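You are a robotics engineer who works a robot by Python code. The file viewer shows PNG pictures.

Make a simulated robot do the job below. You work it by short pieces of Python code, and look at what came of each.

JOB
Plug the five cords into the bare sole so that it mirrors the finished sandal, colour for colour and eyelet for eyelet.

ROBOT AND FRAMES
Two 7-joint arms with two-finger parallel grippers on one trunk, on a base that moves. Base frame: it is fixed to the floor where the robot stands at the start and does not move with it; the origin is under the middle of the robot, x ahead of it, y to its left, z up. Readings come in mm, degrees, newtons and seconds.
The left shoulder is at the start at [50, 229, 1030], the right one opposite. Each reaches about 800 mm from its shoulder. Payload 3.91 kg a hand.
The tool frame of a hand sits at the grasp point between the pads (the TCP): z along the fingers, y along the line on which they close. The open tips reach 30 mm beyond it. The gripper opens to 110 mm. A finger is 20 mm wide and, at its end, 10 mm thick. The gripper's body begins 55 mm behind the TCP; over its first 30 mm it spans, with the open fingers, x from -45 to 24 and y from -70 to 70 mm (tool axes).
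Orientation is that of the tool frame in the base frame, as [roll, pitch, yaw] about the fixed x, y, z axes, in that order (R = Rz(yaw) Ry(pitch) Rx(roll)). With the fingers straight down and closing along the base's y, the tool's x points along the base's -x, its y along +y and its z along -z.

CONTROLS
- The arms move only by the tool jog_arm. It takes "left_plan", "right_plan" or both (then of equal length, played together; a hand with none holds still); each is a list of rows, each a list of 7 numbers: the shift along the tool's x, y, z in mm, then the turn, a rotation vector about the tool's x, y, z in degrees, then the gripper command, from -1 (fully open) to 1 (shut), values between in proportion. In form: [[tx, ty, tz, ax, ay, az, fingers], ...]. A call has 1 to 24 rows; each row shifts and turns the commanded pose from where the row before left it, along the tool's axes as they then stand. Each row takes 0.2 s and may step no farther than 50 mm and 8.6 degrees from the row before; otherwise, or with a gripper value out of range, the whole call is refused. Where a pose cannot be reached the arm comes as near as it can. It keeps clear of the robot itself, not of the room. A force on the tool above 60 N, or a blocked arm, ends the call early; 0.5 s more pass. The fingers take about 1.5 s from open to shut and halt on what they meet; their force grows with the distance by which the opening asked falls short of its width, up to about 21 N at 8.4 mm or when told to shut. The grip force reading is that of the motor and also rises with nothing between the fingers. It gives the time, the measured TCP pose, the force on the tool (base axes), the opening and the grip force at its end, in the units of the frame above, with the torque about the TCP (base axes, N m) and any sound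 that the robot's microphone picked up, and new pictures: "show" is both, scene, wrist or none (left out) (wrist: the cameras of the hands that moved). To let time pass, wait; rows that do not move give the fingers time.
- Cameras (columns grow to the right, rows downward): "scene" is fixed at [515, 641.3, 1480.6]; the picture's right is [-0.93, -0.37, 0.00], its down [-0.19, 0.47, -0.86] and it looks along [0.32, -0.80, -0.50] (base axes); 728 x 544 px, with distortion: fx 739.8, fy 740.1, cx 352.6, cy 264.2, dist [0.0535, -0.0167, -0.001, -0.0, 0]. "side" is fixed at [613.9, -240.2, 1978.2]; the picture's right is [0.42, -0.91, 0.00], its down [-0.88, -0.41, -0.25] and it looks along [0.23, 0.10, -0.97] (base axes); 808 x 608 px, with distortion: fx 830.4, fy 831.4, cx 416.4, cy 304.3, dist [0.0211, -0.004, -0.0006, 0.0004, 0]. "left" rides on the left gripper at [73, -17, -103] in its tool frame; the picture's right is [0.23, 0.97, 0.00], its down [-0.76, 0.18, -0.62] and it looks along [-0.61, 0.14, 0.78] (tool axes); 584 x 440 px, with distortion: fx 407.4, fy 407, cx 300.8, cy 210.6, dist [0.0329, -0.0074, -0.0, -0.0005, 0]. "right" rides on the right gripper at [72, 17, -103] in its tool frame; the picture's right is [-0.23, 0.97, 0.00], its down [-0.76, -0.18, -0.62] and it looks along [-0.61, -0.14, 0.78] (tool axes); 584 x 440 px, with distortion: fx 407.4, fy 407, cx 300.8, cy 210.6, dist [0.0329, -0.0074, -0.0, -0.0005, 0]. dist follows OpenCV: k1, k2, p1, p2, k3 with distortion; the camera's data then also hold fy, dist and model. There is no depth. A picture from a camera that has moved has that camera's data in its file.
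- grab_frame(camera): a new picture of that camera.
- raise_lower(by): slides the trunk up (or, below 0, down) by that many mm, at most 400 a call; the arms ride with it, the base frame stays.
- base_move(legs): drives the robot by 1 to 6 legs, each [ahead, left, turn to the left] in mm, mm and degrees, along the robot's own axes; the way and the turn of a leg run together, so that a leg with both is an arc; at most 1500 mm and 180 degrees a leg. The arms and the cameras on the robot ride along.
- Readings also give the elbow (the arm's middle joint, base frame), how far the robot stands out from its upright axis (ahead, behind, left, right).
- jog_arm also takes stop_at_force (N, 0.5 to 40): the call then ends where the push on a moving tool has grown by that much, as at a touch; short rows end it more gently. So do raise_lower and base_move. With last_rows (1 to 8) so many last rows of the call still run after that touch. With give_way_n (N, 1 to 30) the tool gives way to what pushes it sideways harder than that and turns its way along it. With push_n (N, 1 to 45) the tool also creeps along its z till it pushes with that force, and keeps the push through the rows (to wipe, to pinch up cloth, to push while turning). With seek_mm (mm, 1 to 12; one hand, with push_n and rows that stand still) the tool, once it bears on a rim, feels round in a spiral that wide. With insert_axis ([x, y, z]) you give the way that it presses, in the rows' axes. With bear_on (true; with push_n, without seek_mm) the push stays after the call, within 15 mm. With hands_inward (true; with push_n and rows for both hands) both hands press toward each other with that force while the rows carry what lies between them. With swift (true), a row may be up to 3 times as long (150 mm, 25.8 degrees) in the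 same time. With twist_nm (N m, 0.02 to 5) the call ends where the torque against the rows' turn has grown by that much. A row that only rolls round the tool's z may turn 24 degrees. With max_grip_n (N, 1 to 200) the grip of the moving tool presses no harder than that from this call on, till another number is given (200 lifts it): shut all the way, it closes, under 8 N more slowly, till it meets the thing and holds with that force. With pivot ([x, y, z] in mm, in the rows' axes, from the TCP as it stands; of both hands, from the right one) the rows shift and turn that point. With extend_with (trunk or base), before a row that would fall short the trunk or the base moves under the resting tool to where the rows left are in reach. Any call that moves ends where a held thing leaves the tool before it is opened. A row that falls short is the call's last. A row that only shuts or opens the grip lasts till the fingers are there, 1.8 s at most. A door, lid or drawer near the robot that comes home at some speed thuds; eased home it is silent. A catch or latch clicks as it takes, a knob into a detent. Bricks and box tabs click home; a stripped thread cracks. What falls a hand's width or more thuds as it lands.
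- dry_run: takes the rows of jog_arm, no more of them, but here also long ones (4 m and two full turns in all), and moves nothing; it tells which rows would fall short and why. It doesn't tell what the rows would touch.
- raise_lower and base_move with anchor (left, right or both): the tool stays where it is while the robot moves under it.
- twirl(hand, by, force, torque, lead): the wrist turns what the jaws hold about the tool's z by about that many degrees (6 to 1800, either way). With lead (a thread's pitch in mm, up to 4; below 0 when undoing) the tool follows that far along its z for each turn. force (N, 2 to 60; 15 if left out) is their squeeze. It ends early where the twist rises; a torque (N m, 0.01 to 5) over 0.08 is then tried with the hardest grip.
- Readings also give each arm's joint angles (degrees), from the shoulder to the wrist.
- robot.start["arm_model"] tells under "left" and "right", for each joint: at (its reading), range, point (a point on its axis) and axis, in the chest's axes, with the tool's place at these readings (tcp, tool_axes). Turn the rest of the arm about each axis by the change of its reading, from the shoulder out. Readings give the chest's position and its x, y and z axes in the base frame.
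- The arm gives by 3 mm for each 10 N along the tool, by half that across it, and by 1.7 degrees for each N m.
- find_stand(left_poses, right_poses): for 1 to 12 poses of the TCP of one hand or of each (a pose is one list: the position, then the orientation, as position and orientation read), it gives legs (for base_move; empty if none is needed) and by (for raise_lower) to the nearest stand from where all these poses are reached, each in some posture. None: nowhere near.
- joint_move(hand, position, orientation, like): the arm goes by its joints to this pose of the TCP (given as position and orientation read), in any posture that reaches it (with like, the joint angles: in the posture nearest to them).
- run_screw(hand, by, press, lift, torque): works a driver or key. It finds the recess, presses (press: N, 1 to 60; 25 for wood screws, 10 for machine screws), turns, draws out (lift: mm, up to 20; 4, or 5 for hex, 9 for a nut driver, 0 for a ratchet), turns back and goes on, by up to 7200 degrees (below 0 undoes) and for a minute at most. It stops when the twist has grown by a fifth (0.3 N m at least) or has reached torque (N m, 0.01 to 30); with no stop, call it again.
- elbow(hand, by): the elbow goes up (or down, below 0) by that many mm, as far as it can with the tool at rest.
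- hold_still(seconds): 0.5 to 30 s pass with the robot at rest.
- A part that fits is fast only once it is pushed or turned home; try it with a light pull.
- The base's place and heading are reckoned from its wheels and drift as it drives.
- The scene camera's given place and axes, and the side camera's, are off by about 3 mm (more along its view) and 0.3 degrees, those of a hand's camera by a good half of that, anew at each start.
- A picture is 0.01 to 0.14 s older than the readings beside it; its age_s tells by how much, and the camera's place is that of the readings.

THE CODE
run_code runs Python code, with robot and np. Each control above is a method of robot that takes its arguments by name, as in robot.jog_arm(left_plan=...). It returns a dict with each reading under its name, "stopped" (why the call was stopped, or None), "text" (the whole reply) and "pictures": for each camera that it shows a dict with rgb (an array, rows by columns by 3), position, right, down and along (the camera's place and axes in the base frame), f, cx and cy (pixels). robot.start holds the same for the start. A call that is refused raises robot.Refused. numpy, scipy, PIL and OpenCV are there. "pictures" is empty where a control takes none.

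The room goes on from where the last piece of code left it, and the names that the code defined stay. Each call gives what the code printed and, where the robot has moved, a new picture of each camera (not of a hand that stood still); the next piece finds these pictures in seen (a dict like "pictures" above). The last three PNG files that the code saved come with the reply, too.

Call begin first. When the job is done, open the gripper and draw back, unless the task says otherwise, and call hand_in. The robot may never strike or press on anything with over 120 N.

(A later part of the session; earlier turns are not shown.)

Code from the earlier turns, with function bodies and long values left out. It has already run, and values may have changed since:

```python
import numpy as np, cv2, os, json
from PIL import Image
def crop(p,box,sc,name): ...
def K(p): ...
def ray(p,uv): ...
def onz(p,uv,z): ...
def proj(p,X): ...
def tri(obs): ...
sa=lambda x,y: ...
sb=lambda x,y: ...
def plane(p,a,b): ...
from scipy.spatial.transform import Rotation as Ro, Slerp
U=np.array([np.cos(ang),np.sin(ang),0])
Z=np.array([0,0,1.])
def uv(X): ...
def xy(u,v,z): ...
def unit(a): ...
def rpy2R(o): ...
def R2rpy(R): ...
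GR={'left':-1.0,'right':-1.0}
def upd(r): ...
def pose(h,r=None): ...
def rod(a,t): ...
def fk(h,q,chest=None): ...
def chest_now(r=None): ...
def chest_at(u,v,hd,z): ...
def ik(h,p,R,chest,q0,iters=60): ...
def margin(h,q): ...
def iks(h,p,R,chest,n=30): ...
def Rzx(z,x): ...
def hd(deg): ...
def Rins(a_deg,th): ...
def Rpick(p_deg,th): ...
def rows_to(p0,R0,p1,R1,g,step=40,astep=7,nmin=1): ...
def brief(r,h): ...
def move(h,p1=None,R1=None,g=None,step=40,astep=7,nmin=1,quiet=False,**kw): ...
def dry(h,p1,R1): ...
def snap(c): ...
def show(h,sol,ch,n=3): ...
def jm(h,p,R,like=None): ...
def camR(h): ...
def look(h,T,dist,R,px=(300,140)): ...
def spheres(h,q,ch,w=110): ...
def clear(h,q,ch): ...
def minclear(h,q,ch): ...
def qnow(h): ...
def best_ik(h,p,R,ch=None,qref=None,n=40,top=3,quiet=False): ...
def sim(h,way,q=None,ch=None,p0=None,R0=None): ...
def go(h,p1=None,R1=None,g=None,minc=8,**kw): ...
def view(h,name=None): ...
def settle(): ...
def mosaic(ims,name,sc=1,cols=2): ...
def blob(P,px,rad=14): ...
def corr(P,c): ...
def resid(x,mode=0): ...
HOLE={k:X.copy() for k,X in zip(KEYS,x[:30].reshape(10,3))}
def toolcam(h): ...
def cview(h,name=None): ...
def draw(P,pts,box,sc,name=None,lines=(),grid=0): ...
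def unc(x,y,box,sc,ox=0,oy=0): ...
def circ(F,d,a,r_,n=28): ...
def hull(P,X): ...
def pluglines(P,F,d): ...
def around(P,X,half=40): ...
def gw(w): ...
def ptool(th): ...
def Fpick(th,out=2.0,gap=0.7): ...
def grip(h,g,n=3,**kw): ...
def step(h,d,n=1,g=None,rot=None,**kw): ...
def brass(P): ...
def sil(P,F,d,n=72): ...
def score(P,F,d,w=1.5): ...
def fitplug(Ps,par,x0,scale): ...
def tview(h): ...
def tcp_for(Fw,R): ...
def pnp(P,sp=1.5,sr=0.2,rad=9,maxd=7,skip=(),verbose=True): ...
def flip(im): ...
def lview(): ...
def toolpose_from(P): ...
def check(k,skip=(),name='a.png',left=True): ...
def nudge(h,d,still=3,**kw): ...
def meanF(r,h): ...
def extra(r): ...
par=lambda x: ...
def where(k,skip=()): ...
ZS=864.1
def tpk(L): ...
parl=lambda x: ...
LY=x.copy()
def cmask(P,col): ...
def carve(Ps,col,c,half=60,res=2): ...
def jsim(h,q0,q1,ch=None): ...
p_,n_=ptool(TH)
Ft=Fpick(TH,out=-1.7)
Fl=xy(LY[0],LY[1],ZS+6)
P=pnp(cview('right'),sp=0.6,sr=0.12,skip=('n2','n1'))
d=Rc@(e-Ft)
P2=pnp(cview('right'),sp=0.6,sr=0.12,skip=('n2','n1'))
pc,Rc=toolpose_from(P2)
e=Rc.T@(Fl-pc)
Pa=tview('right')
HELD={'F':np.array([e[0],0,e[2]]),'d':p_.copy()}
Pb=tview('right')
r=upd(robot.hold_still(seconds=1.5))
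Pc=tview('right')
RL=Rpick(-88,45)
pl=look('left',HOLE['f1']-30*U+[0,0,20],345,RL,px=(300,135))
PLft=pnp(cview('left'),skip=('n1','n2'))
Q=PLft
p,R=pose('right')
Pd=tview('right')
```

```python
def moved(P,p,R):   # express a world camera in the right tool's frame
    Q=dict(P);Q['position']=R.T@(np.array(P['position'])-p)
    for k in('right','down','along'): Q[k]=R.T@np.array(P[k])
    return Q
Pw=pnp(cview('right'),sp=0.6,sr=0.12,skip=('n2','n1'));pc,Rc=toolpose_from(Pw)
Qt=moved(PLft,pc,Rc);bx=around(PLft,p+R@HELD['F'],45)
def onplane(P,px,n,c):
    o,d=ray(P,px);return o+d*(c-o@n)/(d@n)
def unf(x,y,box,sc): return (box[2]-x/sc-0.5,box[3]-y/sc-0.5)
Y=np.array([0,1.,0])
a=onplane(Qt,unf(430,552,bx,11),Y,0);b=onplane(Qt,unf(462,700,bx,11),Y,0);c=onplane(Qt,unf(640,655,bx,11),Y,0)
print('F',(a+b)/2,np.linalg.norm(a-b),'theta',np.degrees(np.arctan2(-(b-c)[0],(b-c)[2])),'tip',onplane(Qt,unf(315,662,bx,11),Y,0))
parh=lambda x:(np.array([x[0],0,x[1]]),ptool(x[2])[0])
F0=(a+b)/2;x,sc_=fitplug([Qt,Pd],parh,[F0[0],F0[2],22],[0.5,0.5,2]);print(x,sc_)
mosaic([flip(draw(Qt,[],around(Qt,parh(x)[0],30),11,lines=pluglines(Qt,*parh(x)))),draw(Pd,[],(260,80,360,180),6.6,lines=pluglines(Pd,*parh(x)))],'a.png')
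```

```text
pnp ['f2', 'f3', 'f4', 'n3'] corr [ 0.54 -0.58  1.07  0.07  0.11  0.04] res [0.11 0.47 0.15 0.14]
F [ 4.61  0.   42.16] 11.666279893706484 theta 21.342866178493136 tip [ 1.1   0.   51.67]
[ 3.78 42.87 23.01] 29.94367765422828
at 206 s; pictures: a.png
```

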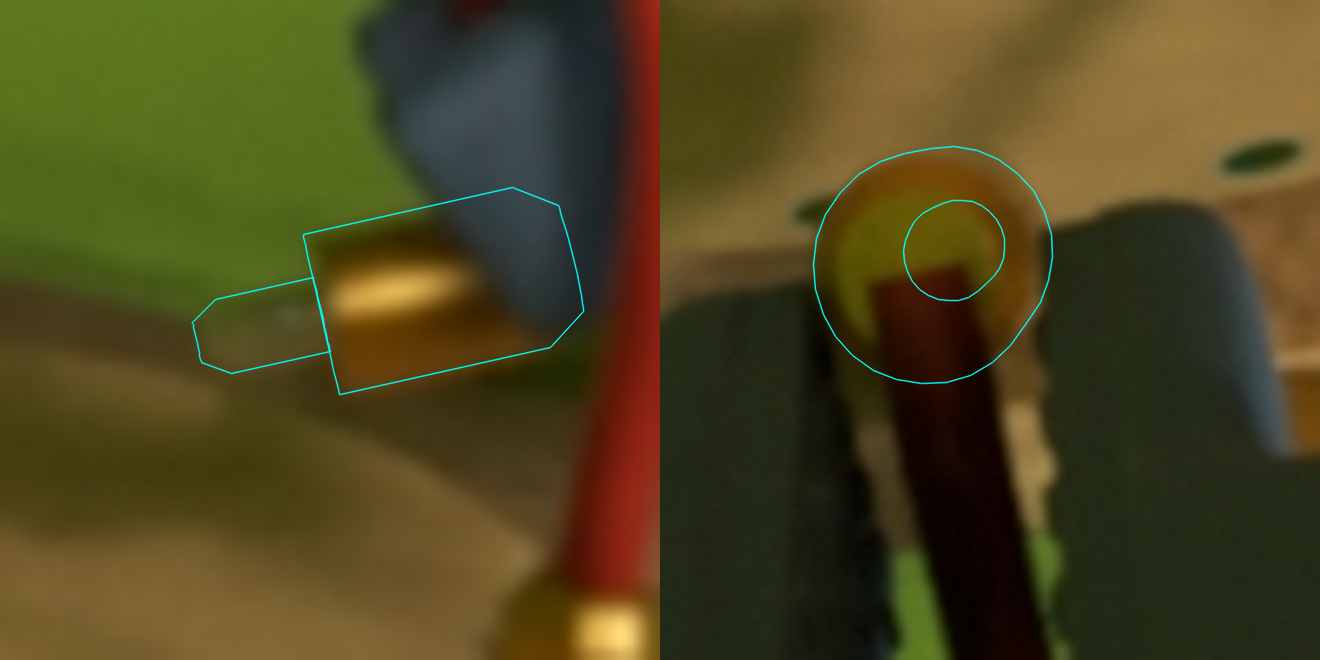

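```python
HELD={'F':np.array([4.2,0,42.5]),'d':ptool(22)[0]}
p0,R0=pose('right');F0=p0+R0@HELD['F'];print(uv(F0))
Re=Rins(-22,22);F1=xy(962,-374,ZS+22)
sl=Slerp([0,1],Ro.from_matrix([R0,Re]))
way=[]
for t in np.linspace(0,1,13)[1:]:
    R=sl(t).as_matrix();way.append((tcp_for(F0+(F1-F0)*t+[0,0,6*np.sin(np.pi*t)],R),R))
print([uv(w[1][:,0]).round(1).tolist() for w in way[::3]],[uv(w[1][:,2]).round(1).tolist() for w in way[::3]])
print(sim('right',way))
def path(h,way,step=15,astep=4,**kw):
    p0,R0=pose(h);rows=[]
    for p1,R1 in way: rows+=rows_to(p0,R0,p1,R1,GR[h],step,astep);p0,R0=p1,R1
    for i in range(0,len(rows),24):
        r=upd(robot.jog_arm(**{h+'_plan':rows[i:i+24]},**kw))
        if r['stopped']: break
    brief(r,h);return r
ims=[]
for j in range(3):
    r=path('right',way[4*j:4*j+4]);settle();Q=lview();p,R=pose('right')
    ims.append(flip(draw(Q,[],(200,50,380,230),3.7,lines=pluglines(Q,p+R@HELD['F'],R@HELD['d']))))
    if r['stopped'] or r['right_width']<9.5: break
ims.append(draw(tview('right'),[],(230,40,410,220),3.7,lines=pluglines(toolcam('right'),HELD['F'],HELD['d'])))
mosaic(ims,'a.png')
```

```text
[ 933.57 -374.94  887.38]
[[-0.7, -0.4, -0.7], [-0.3, -0.8, -0.4], [0.2, -1.0, -0.1], [0.7, -0.7, 0.3]] [[0.7, 0.2, -0.7], [0.5, 0.2, -0.8], [0.4, 0.1, -0.9], [0.3, -0.0, -0.9]]
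(array([  70.19,   56.5 ,  -67.84,   78.09,   63.74,  -76.45, -137.87]), np.float64(0.2890880299170744), np.float64(34.12825768669694), (41, 'wall', 'elbow'))
right uvz [ 922.71 -379.19  929.  ] rpy [-156.1, 24.5, -105.1] F [0.1, 1.1, 0.0] w 10.8 gf 20.9 q [54.3, 67.4, -51.9, 82.5, 84.0, -59.6, -55.1] elb [ 526.2  -449.46 1077.3 ] stop None
right uvz [ 935.34 -373.38  929.5 ] rpy [-158.1, -3.5, -63.0] F [-1.0, 0.2, 0.4] w 10.8 gf 20.9 q [63.6, 59.6, -57.0, 76.1, 75.1, -74.0, -99.7] elb [ 564.09 -428.71 1080.9 ] stop None
right uvz [ 942.67 -366.47  925.8 ] rpy [179.9, -22.0, -15.5] F [0.0, 0.4, 0.2] w 10.8 gf 21.5 q [69.8, 56.5, -67.1, 78.4, 63.4, -76.9, -137.9] elb [ 588.9  -419.46 1088.2 ] stop None
at 218 s; pictures: scene, right, side, a.png
```

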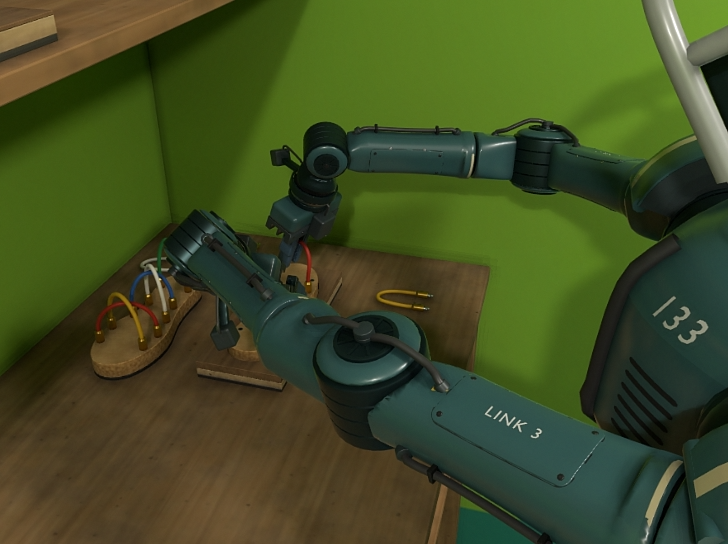

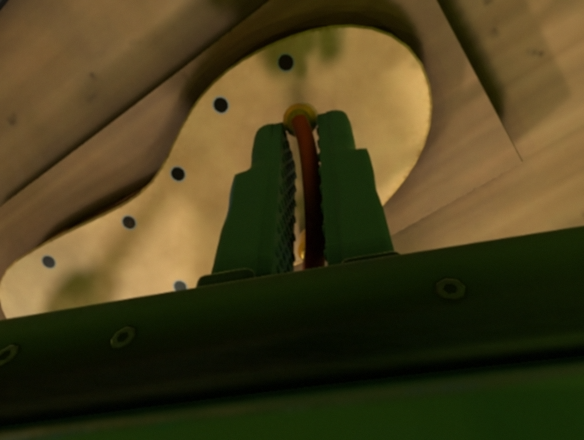

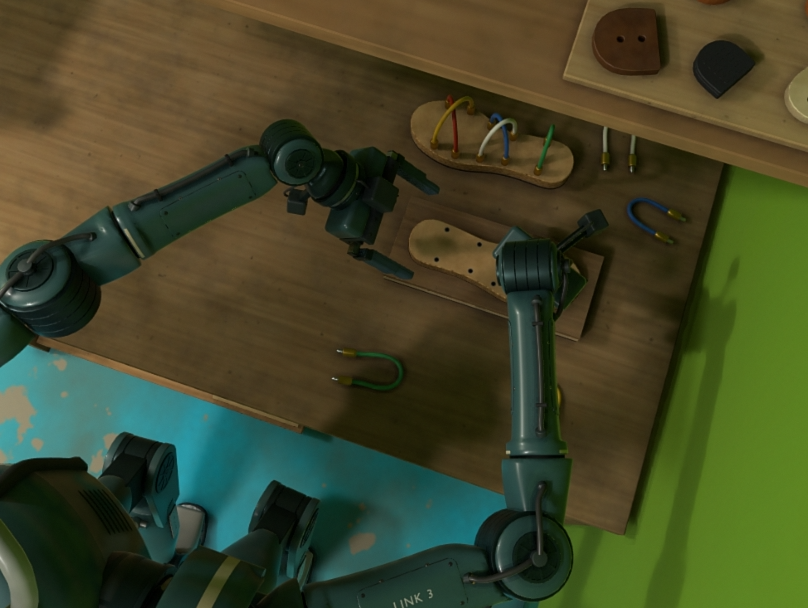

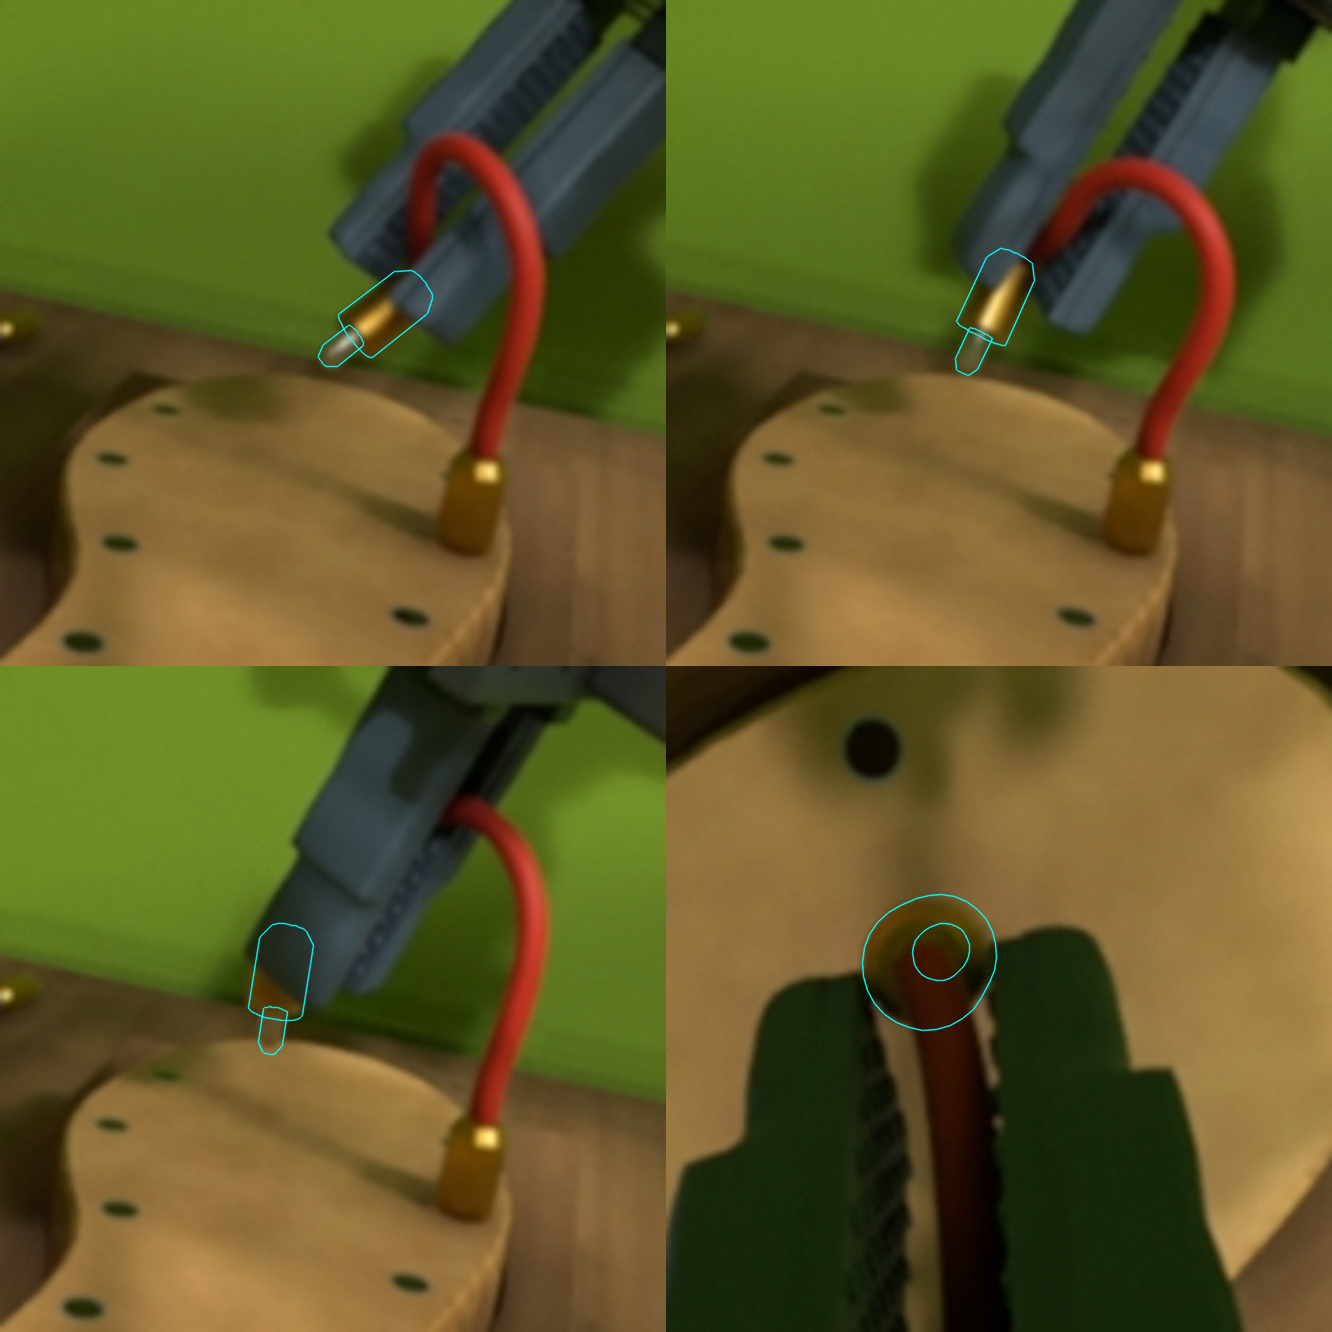

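```python
Ri=Re
go('right',tcp_for(HOLE['f1']+[0,0,15],Ri),Ri,step=5);settle()
e=check('f1',skip=('n1','n2'))
r=nudge('right',np.array([0,0,3.0])-e);print(meanF(r,'right'))
e=check('f1',skip=('n1','n2'),name='b.png')
```

```text
right uvz [ 967.45 -371.61  917.1 ] rpy [-180.0, -22.0, -15.6] F [0.0, 0.5, 0.1] w 10.8 gf 21.1 q [70.6, 52.0, -67.2, 70.0, 62.9, -75.2, -141.6] elb [ 608.66 -402.39 1083.7 ] stop None
pnp ['f2', 'f3', 'f4'] corr [-0.16  0.01  0.02  0.   -0.03  0.04] res [0.05 0.21 0.17]
tip-hole uvz: by camera [ 1.11 -1.07  5.57] by reading [ 1.09 -1.34  5.85] axis [ 0.  0. -1.]
[-0.36  0.07  0.28]
pnp ['f2', 'f3', 'f4'] corr [-0.05 -0.96 -0.35  0.06 -0.04  0.03] res [0.07 0.22 0.19]
tip-hole uvz: by camera [ 0.73 -0.18  3.21] by reading [-0.53  0.36  2.65] axis [-0.  0. -1.]
at 221 s; pictures: scene, right, side, a.png, b.png
```

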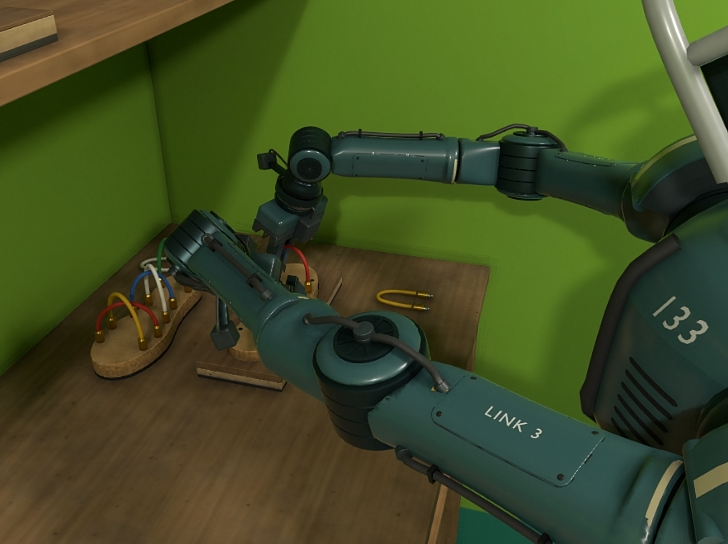

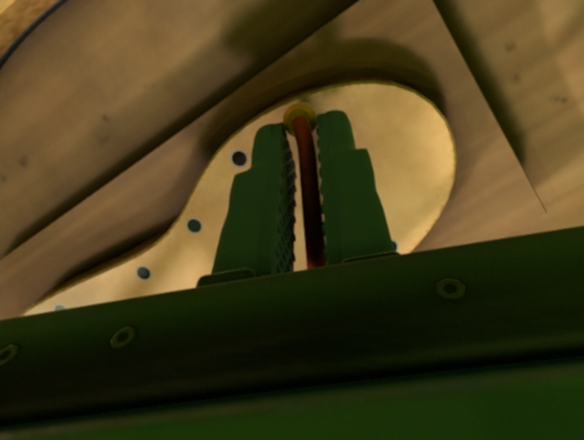

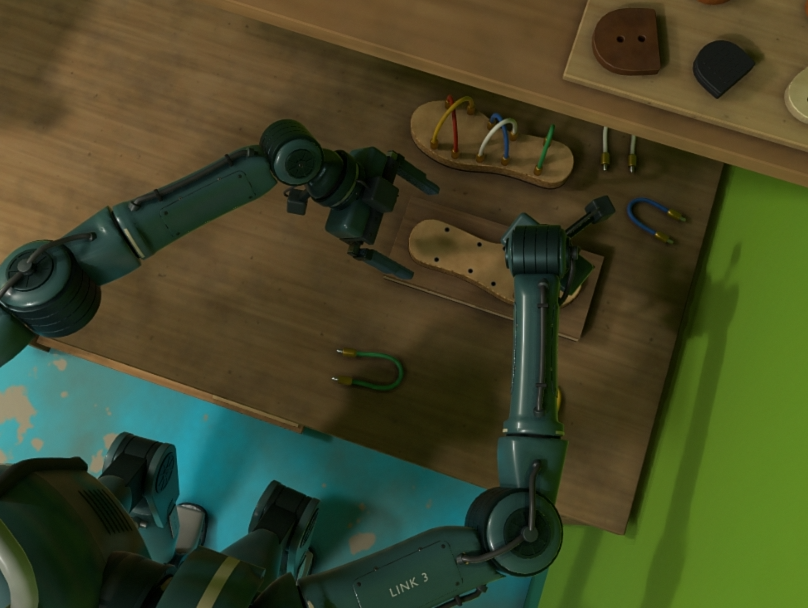

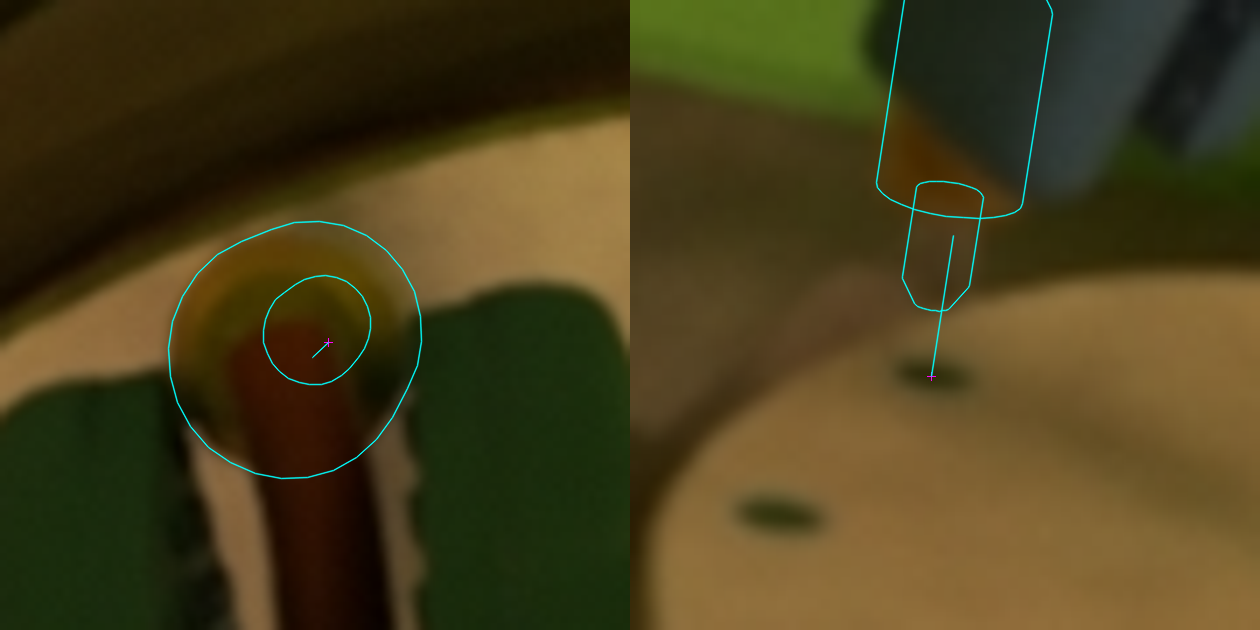

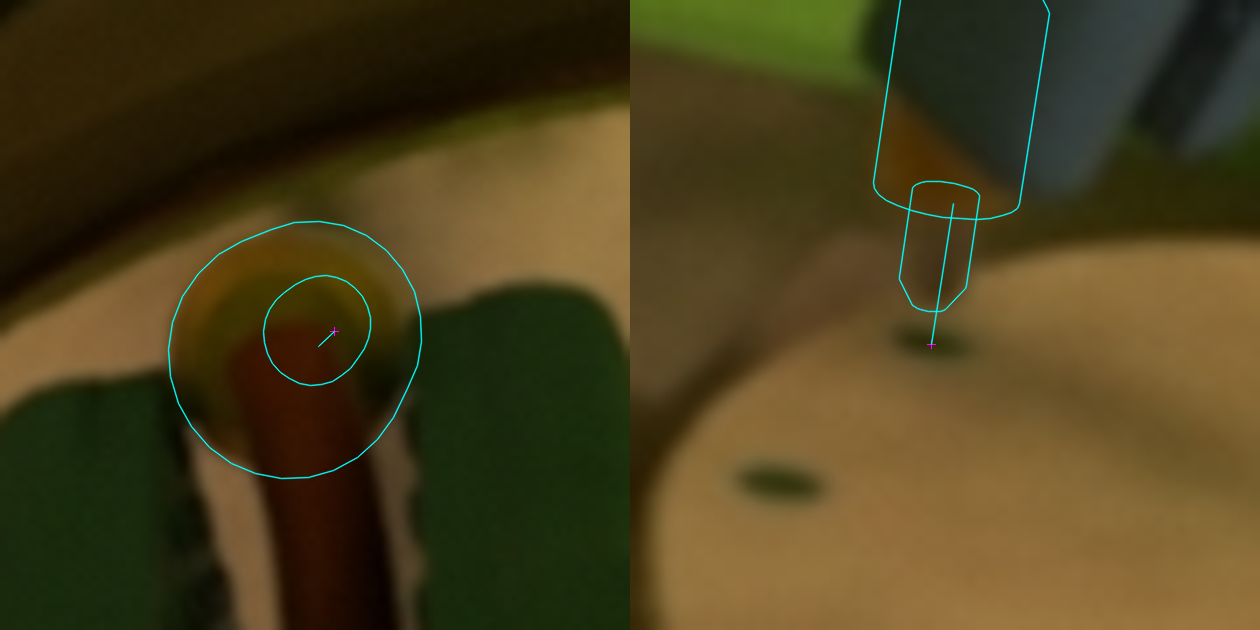

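```python
def push(k,skip,n=14,fmax=13,dz=1.5,first=None,stop_at_snap=True):
    got=False
    for i in range(n):
        r=nudge('right',first if (i==0 and first is not None) else [0,0,-dz]);F=meanF(r,'right');e,P=where(k,skip)
        print(i,'F-hole',uv(e),'force',uv(F),r['right_width'],r['right_finger_force'],extra(r),r['stopped'] or '')
        got=got or bool(extra(r))
        if F[2]>fmax or r['stopped'] or (got and stop_at_snap): break
    return got
push('f1',('n1','n2'),n=12,fmax=10,first=xy(-0.3,0.1,-2.0))
e=check('f1',skip=('n1','n2'))
```

```text
0 F-hole [ 0.64 -0.46 11.08] force [-0.37 -0.1  -0.46] 10.8 21.0 [] 
1 F-hole [ 0.6  -0.22  9.37] force [-0.14  0.31 -0.46] 10.8 21.3 [] 
2 F-hole [ 0.67 -0.21  8.29] force [-0.43 -0.22  1.1 ] 10.8 20.8 [] 
3 F-hole [ 0.47 -0.46  7.94] force [1.15 0.97 2.52] 10.8 21.0 [] 
4 F-hole [ 0.55 -0.23  6.71] force [0.48 0.5  3.89] 10.8 20.8 [] 
5 F-hole [ 0.1  -0.31  6.61] force [1.25 0.07 4.42] 10.8 20.8 [] 
6 F-hole [ 0.17 -0.31  5.98] force [-0.6   0.22  6.05] 10.8 20.5 [] 
7 F-hole [ 0.05 -0.21  5.34] force [ 0.72 -0.12  7.15] 10.8 20.9 [] 
8 F-hole [ 0.29 -0.32  5.05] force [ 0.46 -0.01  8.52] 10.8 21.3 [] 
9 F-hole [ 1.13 -0.94  4.39] force [0.16 0.24 9.89] 10.8 21.1 [] 
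10 F-hole [ 1.3  -0.77  3.31] force [ 0.34  0.31 10.41] 10.8 21.2 [] 
pnp ['f2', 'f3', 'f4'] corr [-0.23 -0.23  0.31  0.05 -0.    0.02] res [0.13 0.22 0.16]
tip-hole uvz: by camera [ 1.44 -0.75 -6.2 ] by reading [ 0.15 -1.35 -6.13] axis [ 0.02  0.   -1.  ]
at 231 s; pictures: scene, right, side, a.png
```

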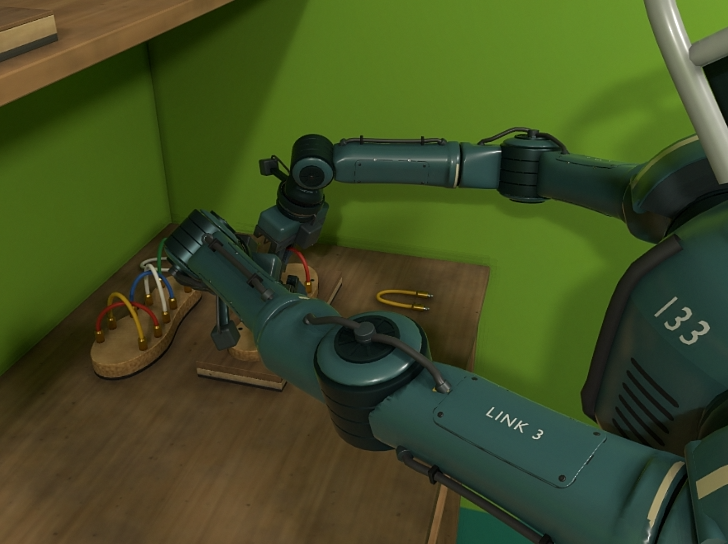

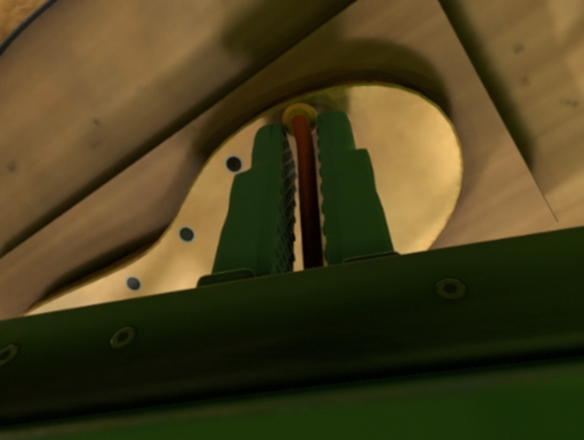

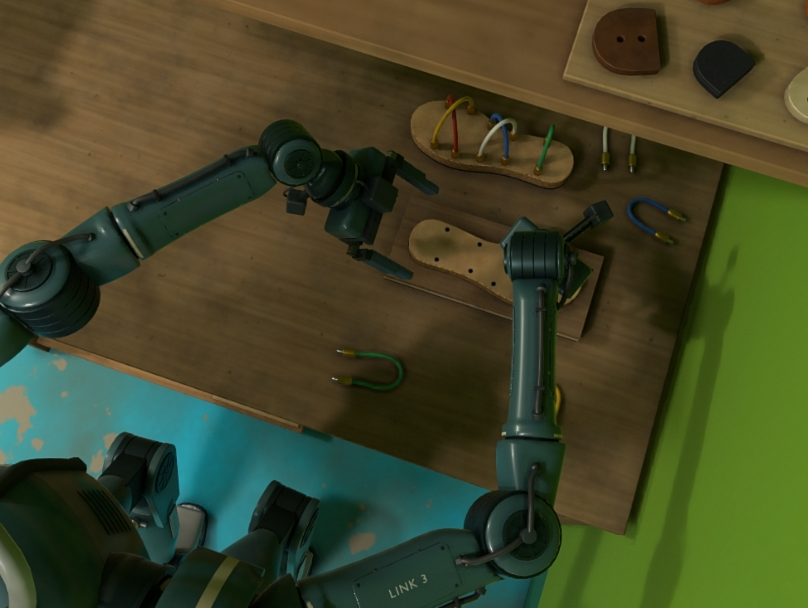

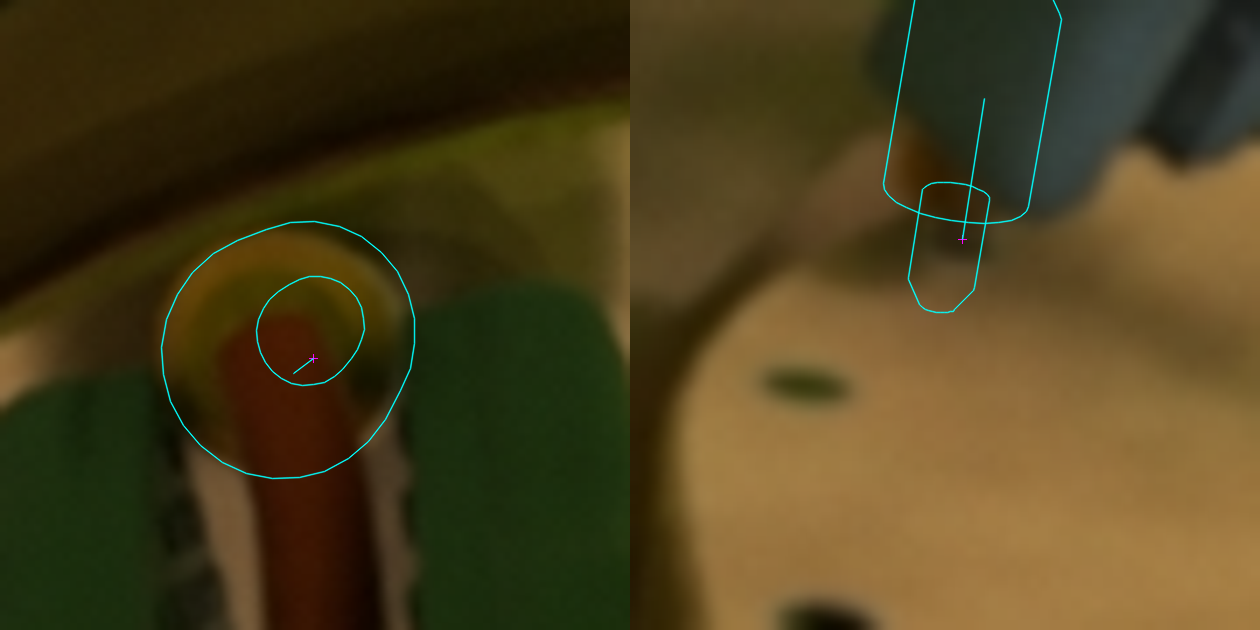

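```python
got=push('f1',('n1','n2'),n=6,fmax=16,first=xy(-1.0,0.6,-1.2))
e=check('f1',skip=('n1','n2'))
```

```text
0 F-hole [-0.02 -0.1   2.21] force [ 0.09 -0.31  9.95] 10.8 21.0 [] 
1 F-hole [-0.12 -0.22  0.63] force [-0.41  0.07 10.61] 10.8 21.1 [] 
2 F-hole [-0.14 -0.33 -0.83] force [ 0.    0.09 10.64] 10.8 21.3 [] 
3 F-hole [-0.41 -0.03 -3.46] force [-0.62  0.05 10.56] 10.8 20.6 [] 
4 F-hole [-0.28  0.03 -4.23] force [-0.36 -1.03 10.56] 10.8 20.8 [] 
5 F-hole [-0.38  0.03 -6.28] force [-0.12 -0.12 10.39] 10.8 20.7 [] 
pnp ['f2', 'f3', 'f4'] corr [ 0.7   0.04  0.11 -0.    0.09 -0.06] res [0.17 0.36 0.04]
tip-hole uvz: by camera [ -0.26   0.01 -15.77] by reading [  0.19   0.03 -15.57] axis [ 0.01 -0.   -1.  ]
at 236 s; pictures: scene, right, side, a.png
```

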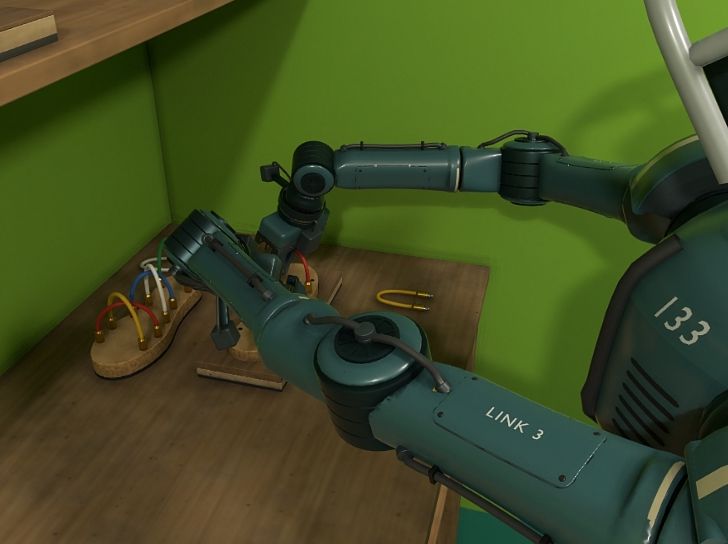

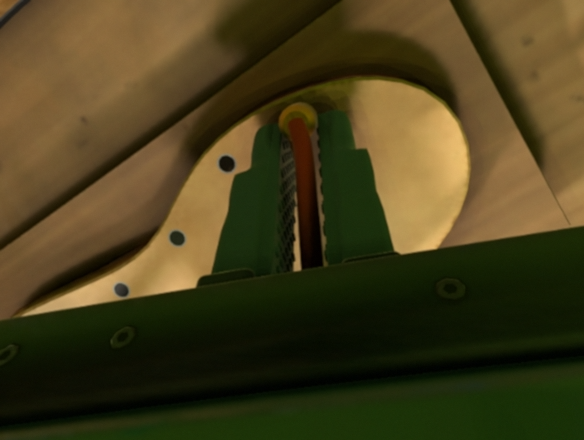

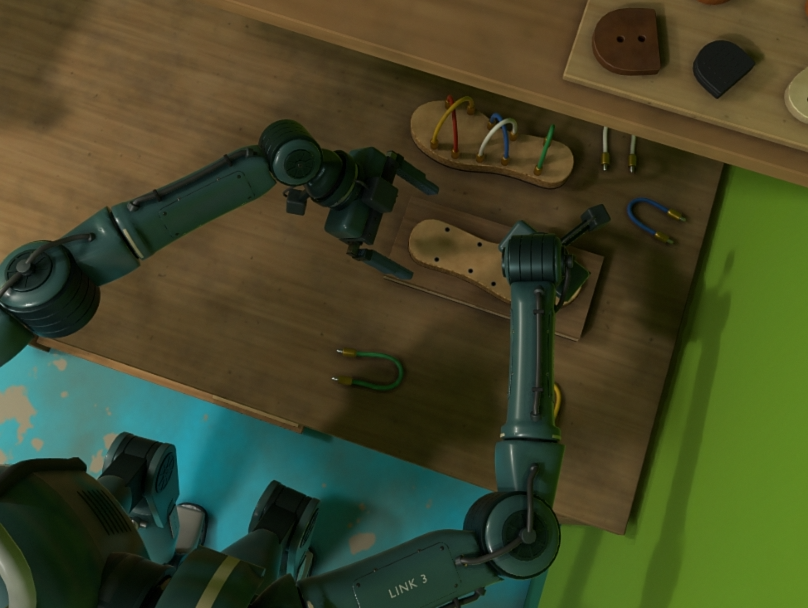

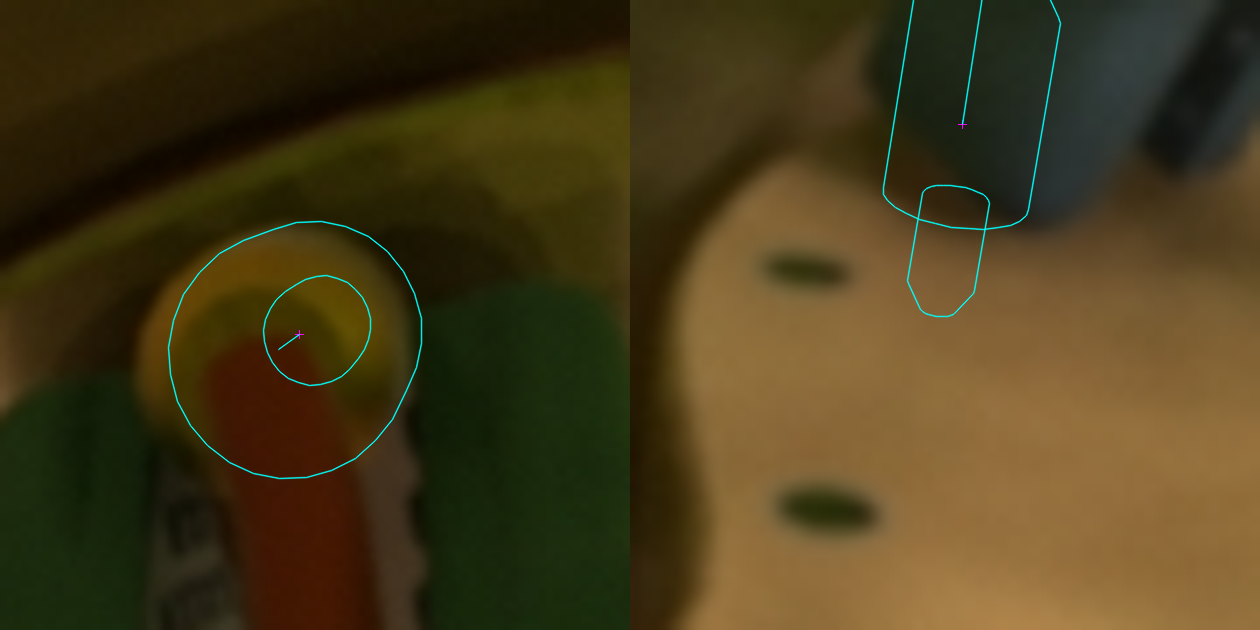

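```python
def unload(k,skip,thr=1.2):
    for i in range(10):
        r=nudge('right',[0,0,1.8]);F=meanF(r,'right');e,P=where(k,skip);print('up',uv(e),uv(F),extra(r))
        if F[2]<thr: break
unload('f1',('n1','n2'),2.0)
r=grip('right',gw(17),3)
p,R=pose('right');go('right',p+[0,0,26],R,step=5)
HELD={'F':np.array([3.,0,30]),'d':np.array([0,0,1.])}
Ri=Rins(-24,2)
go('right',tcp_for(HOLE['f1']+[0,0,29],Ri),Ri,step=5,astep=3);settle()
P=pnp(cview('right'),sp=0.6,sr=0.12,skip=('f1','n2'));Q=lview()
k='f1';parh=lambda x:(HOLE[k]+np.array([x[0],x[1],x[2]]),unit([np.radians(x[3]),np.radians(x[4]),-1]))
x,sc_=fitplug([P,Q],parh,[0,0,3,0,0],[0.5,0.5,0.5,2,2]);print(x,sc_)
c=HOLE[k]+[0,0,12]
mosaic([draw(P,[],around(P,c,45),7,lines=pluglines(P,*parh(x))),flip(draw(Q,[],around(Q,c,35),9,lines=pluglines(Q,*parh(x))))],'a.png')
```

```text
up [-0.44 -0.   -6.29] [1.6  0.38 7.64] []
up [-0.51  0.02 -6.29] [ 2.26 -0.75  5.99] []
up [-0.49  0.01 -6.23] [0.62 0.15 3.71] []
up [-0.53 -0.1  -6.05] [0.56 0.32 0.48] []
right uvz [ 966.02 -370.04  895.9 ] rpy [180.0, -22.0, -15.5] F [-0.4, 0.1, -0.2] w 16.9 gf 0.1 q [68.2, 51.8, -67.3, 69.9, 62.1, -72.8, -141.0] elb [ 605.39 -400.2  1077.  ] stop None
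right uvz [ 963.9  -369.19  922.  ] rpy [-180.0, -22.1, -15.5] F [0.9, -0.1, 0.1] w 16.9 gf 0.0 q [70.5, 52.6, -66.4, 71.4, 62.7, -76.2, -141.2] elb [ 602.52 -405.01 1087.7 ] stop None
right uvz [ 980.76 -377.55  923.7 ] rpy [-179.8, -1.9, -17.0] F [-0.5, -0.7, 0.3] w 16.9 gf 0.0 q [81.0, 32.4, -66.7, 27.9, 69.8, -89.9, -163.2] elb [ 679.32 -321.97 1110.2 ] stop None
pnp ['f3', 'f4'] corr [-0.32 -0.16 -0.15  0.02 -0.07  0.02] res [0.04 0.07]
[-1.22  0.35  3.39 -1.24  1.74] 55.44958660355152
at 245 s; pictures: scene, right, side, a.png
```

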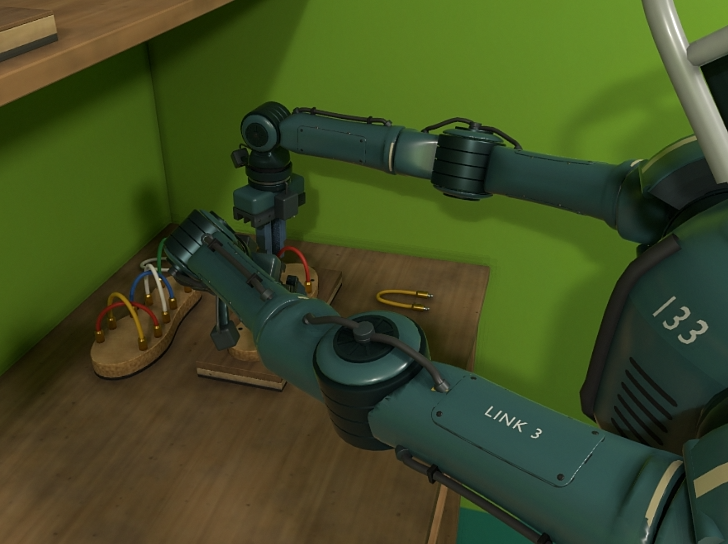

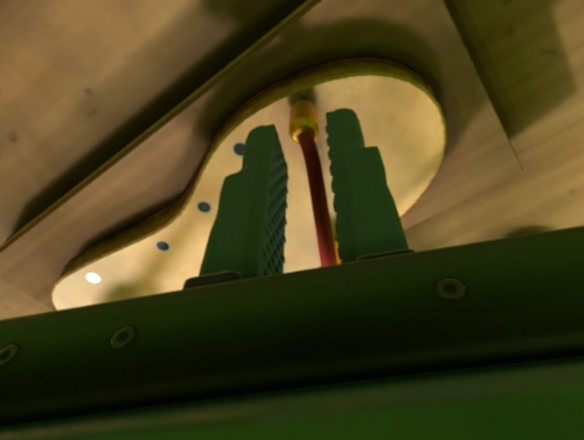

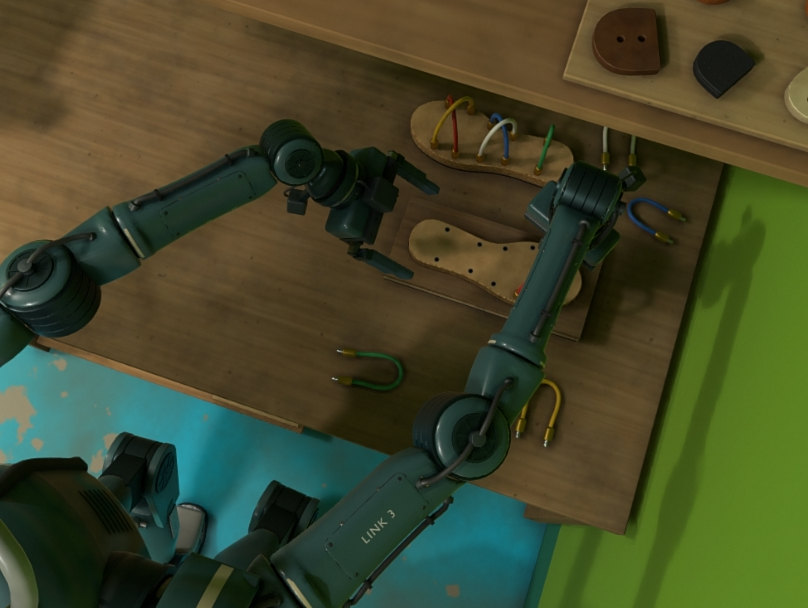

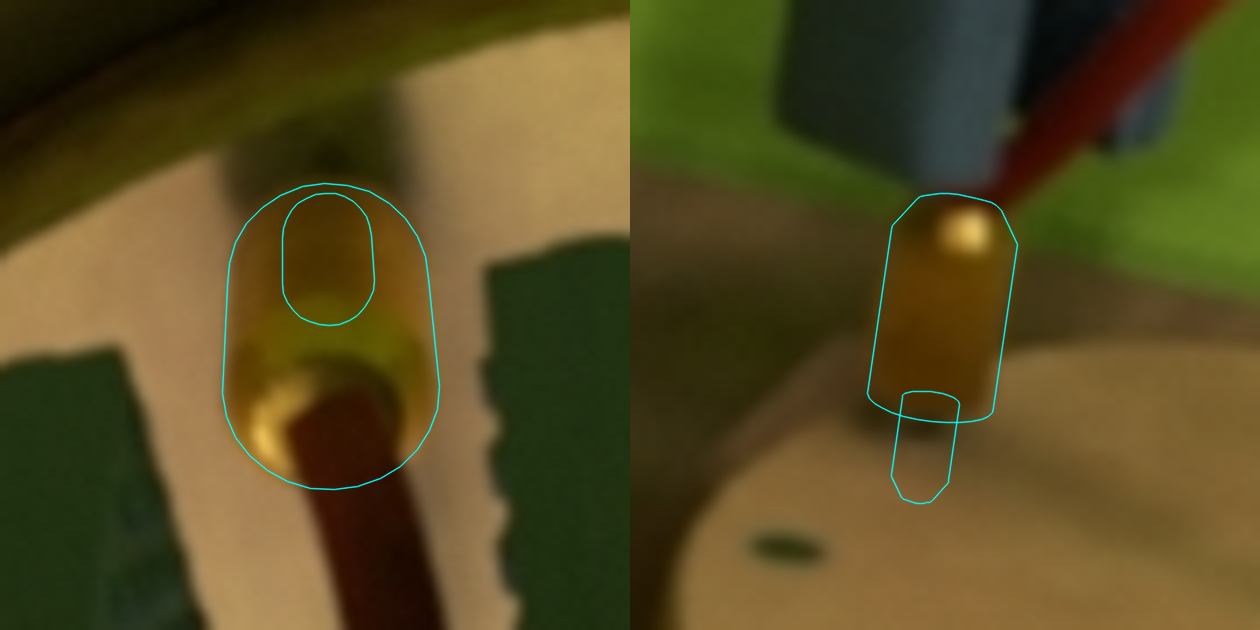

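```python
e,P=where('f1',('n2',));print(uv(e))
r=nudge('right',np.array([0,0,24.5])-e)
r=grip('right',gw(5.0),3);e,P=where('f1',('n2',));print(uv(e))
got=push('f1',('n2',),n=14,fmax=20)
Q=lview();P=pnp(cview('right'),sp=0.6,sr=0.12,skip=('f1','n2'))
mosaic([draw(P,[],around(P,c,45),7,lines=pluglines(P,HOLE['f1'],-Z)),flip(draw(Q,[],around(Q,c,35),9,lines=pluglines(Q,HOLE['f1'],-Z)))],'a.png')
```

```text
[ 1.07 -1.7  29.08]
right uvz [ 979.41 -375.29  919.  ] rpy [-179.9, -1.9, -17.1] F [0.6, -0.5, 0.0] w 6.0 gf 0.3 q [80.1, 33.4, -66.6, 30.5, 69.8, -89.9, -161.8] elb [ 674.6  -323.65 1104.6 ] stop None
[-1.27  1.34 24.24]
0 F-hole [ 0.02  1.1  23.51] force [-0.31 -0.29  1.26] 5.0 18.7 [] 
1 F-hole [-1.22  0.99 22.12] force [-0.28  0.05  2.49] 5.9 1.7 [] 
2 F-hole [-1.13  1.03 22.21] force [-0.53  0.03  5.55] 5.9 1.9 [] 
3 F-hole [ 0.23  0.77 23.01] force [-0.54 -0.76  7.98] 5.9 2.0 [] 
4 F-hole [ 0.34  0.95 22.89] force [-0.66  0.09  9.96] 5.9 1.7 [] 
5 F-hole [-0.17  1.23 22.65] force [-0.52 -0.16 11.67] 5.9 1.6 [] 
6 F-hole [ 0.12  1.11 19.86] force [-0.61 -0.6  10.2 ] 5.9 2.0 ['heard: snap'] 
pnp ['f2', 'f3', 'f4'] corr [-0.16 -0.58 -0.48  0.02 -0.02 -0.05] res [0.25 0.35 0.11]
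at 255 s; pictures: scene, right, side, a.png
```

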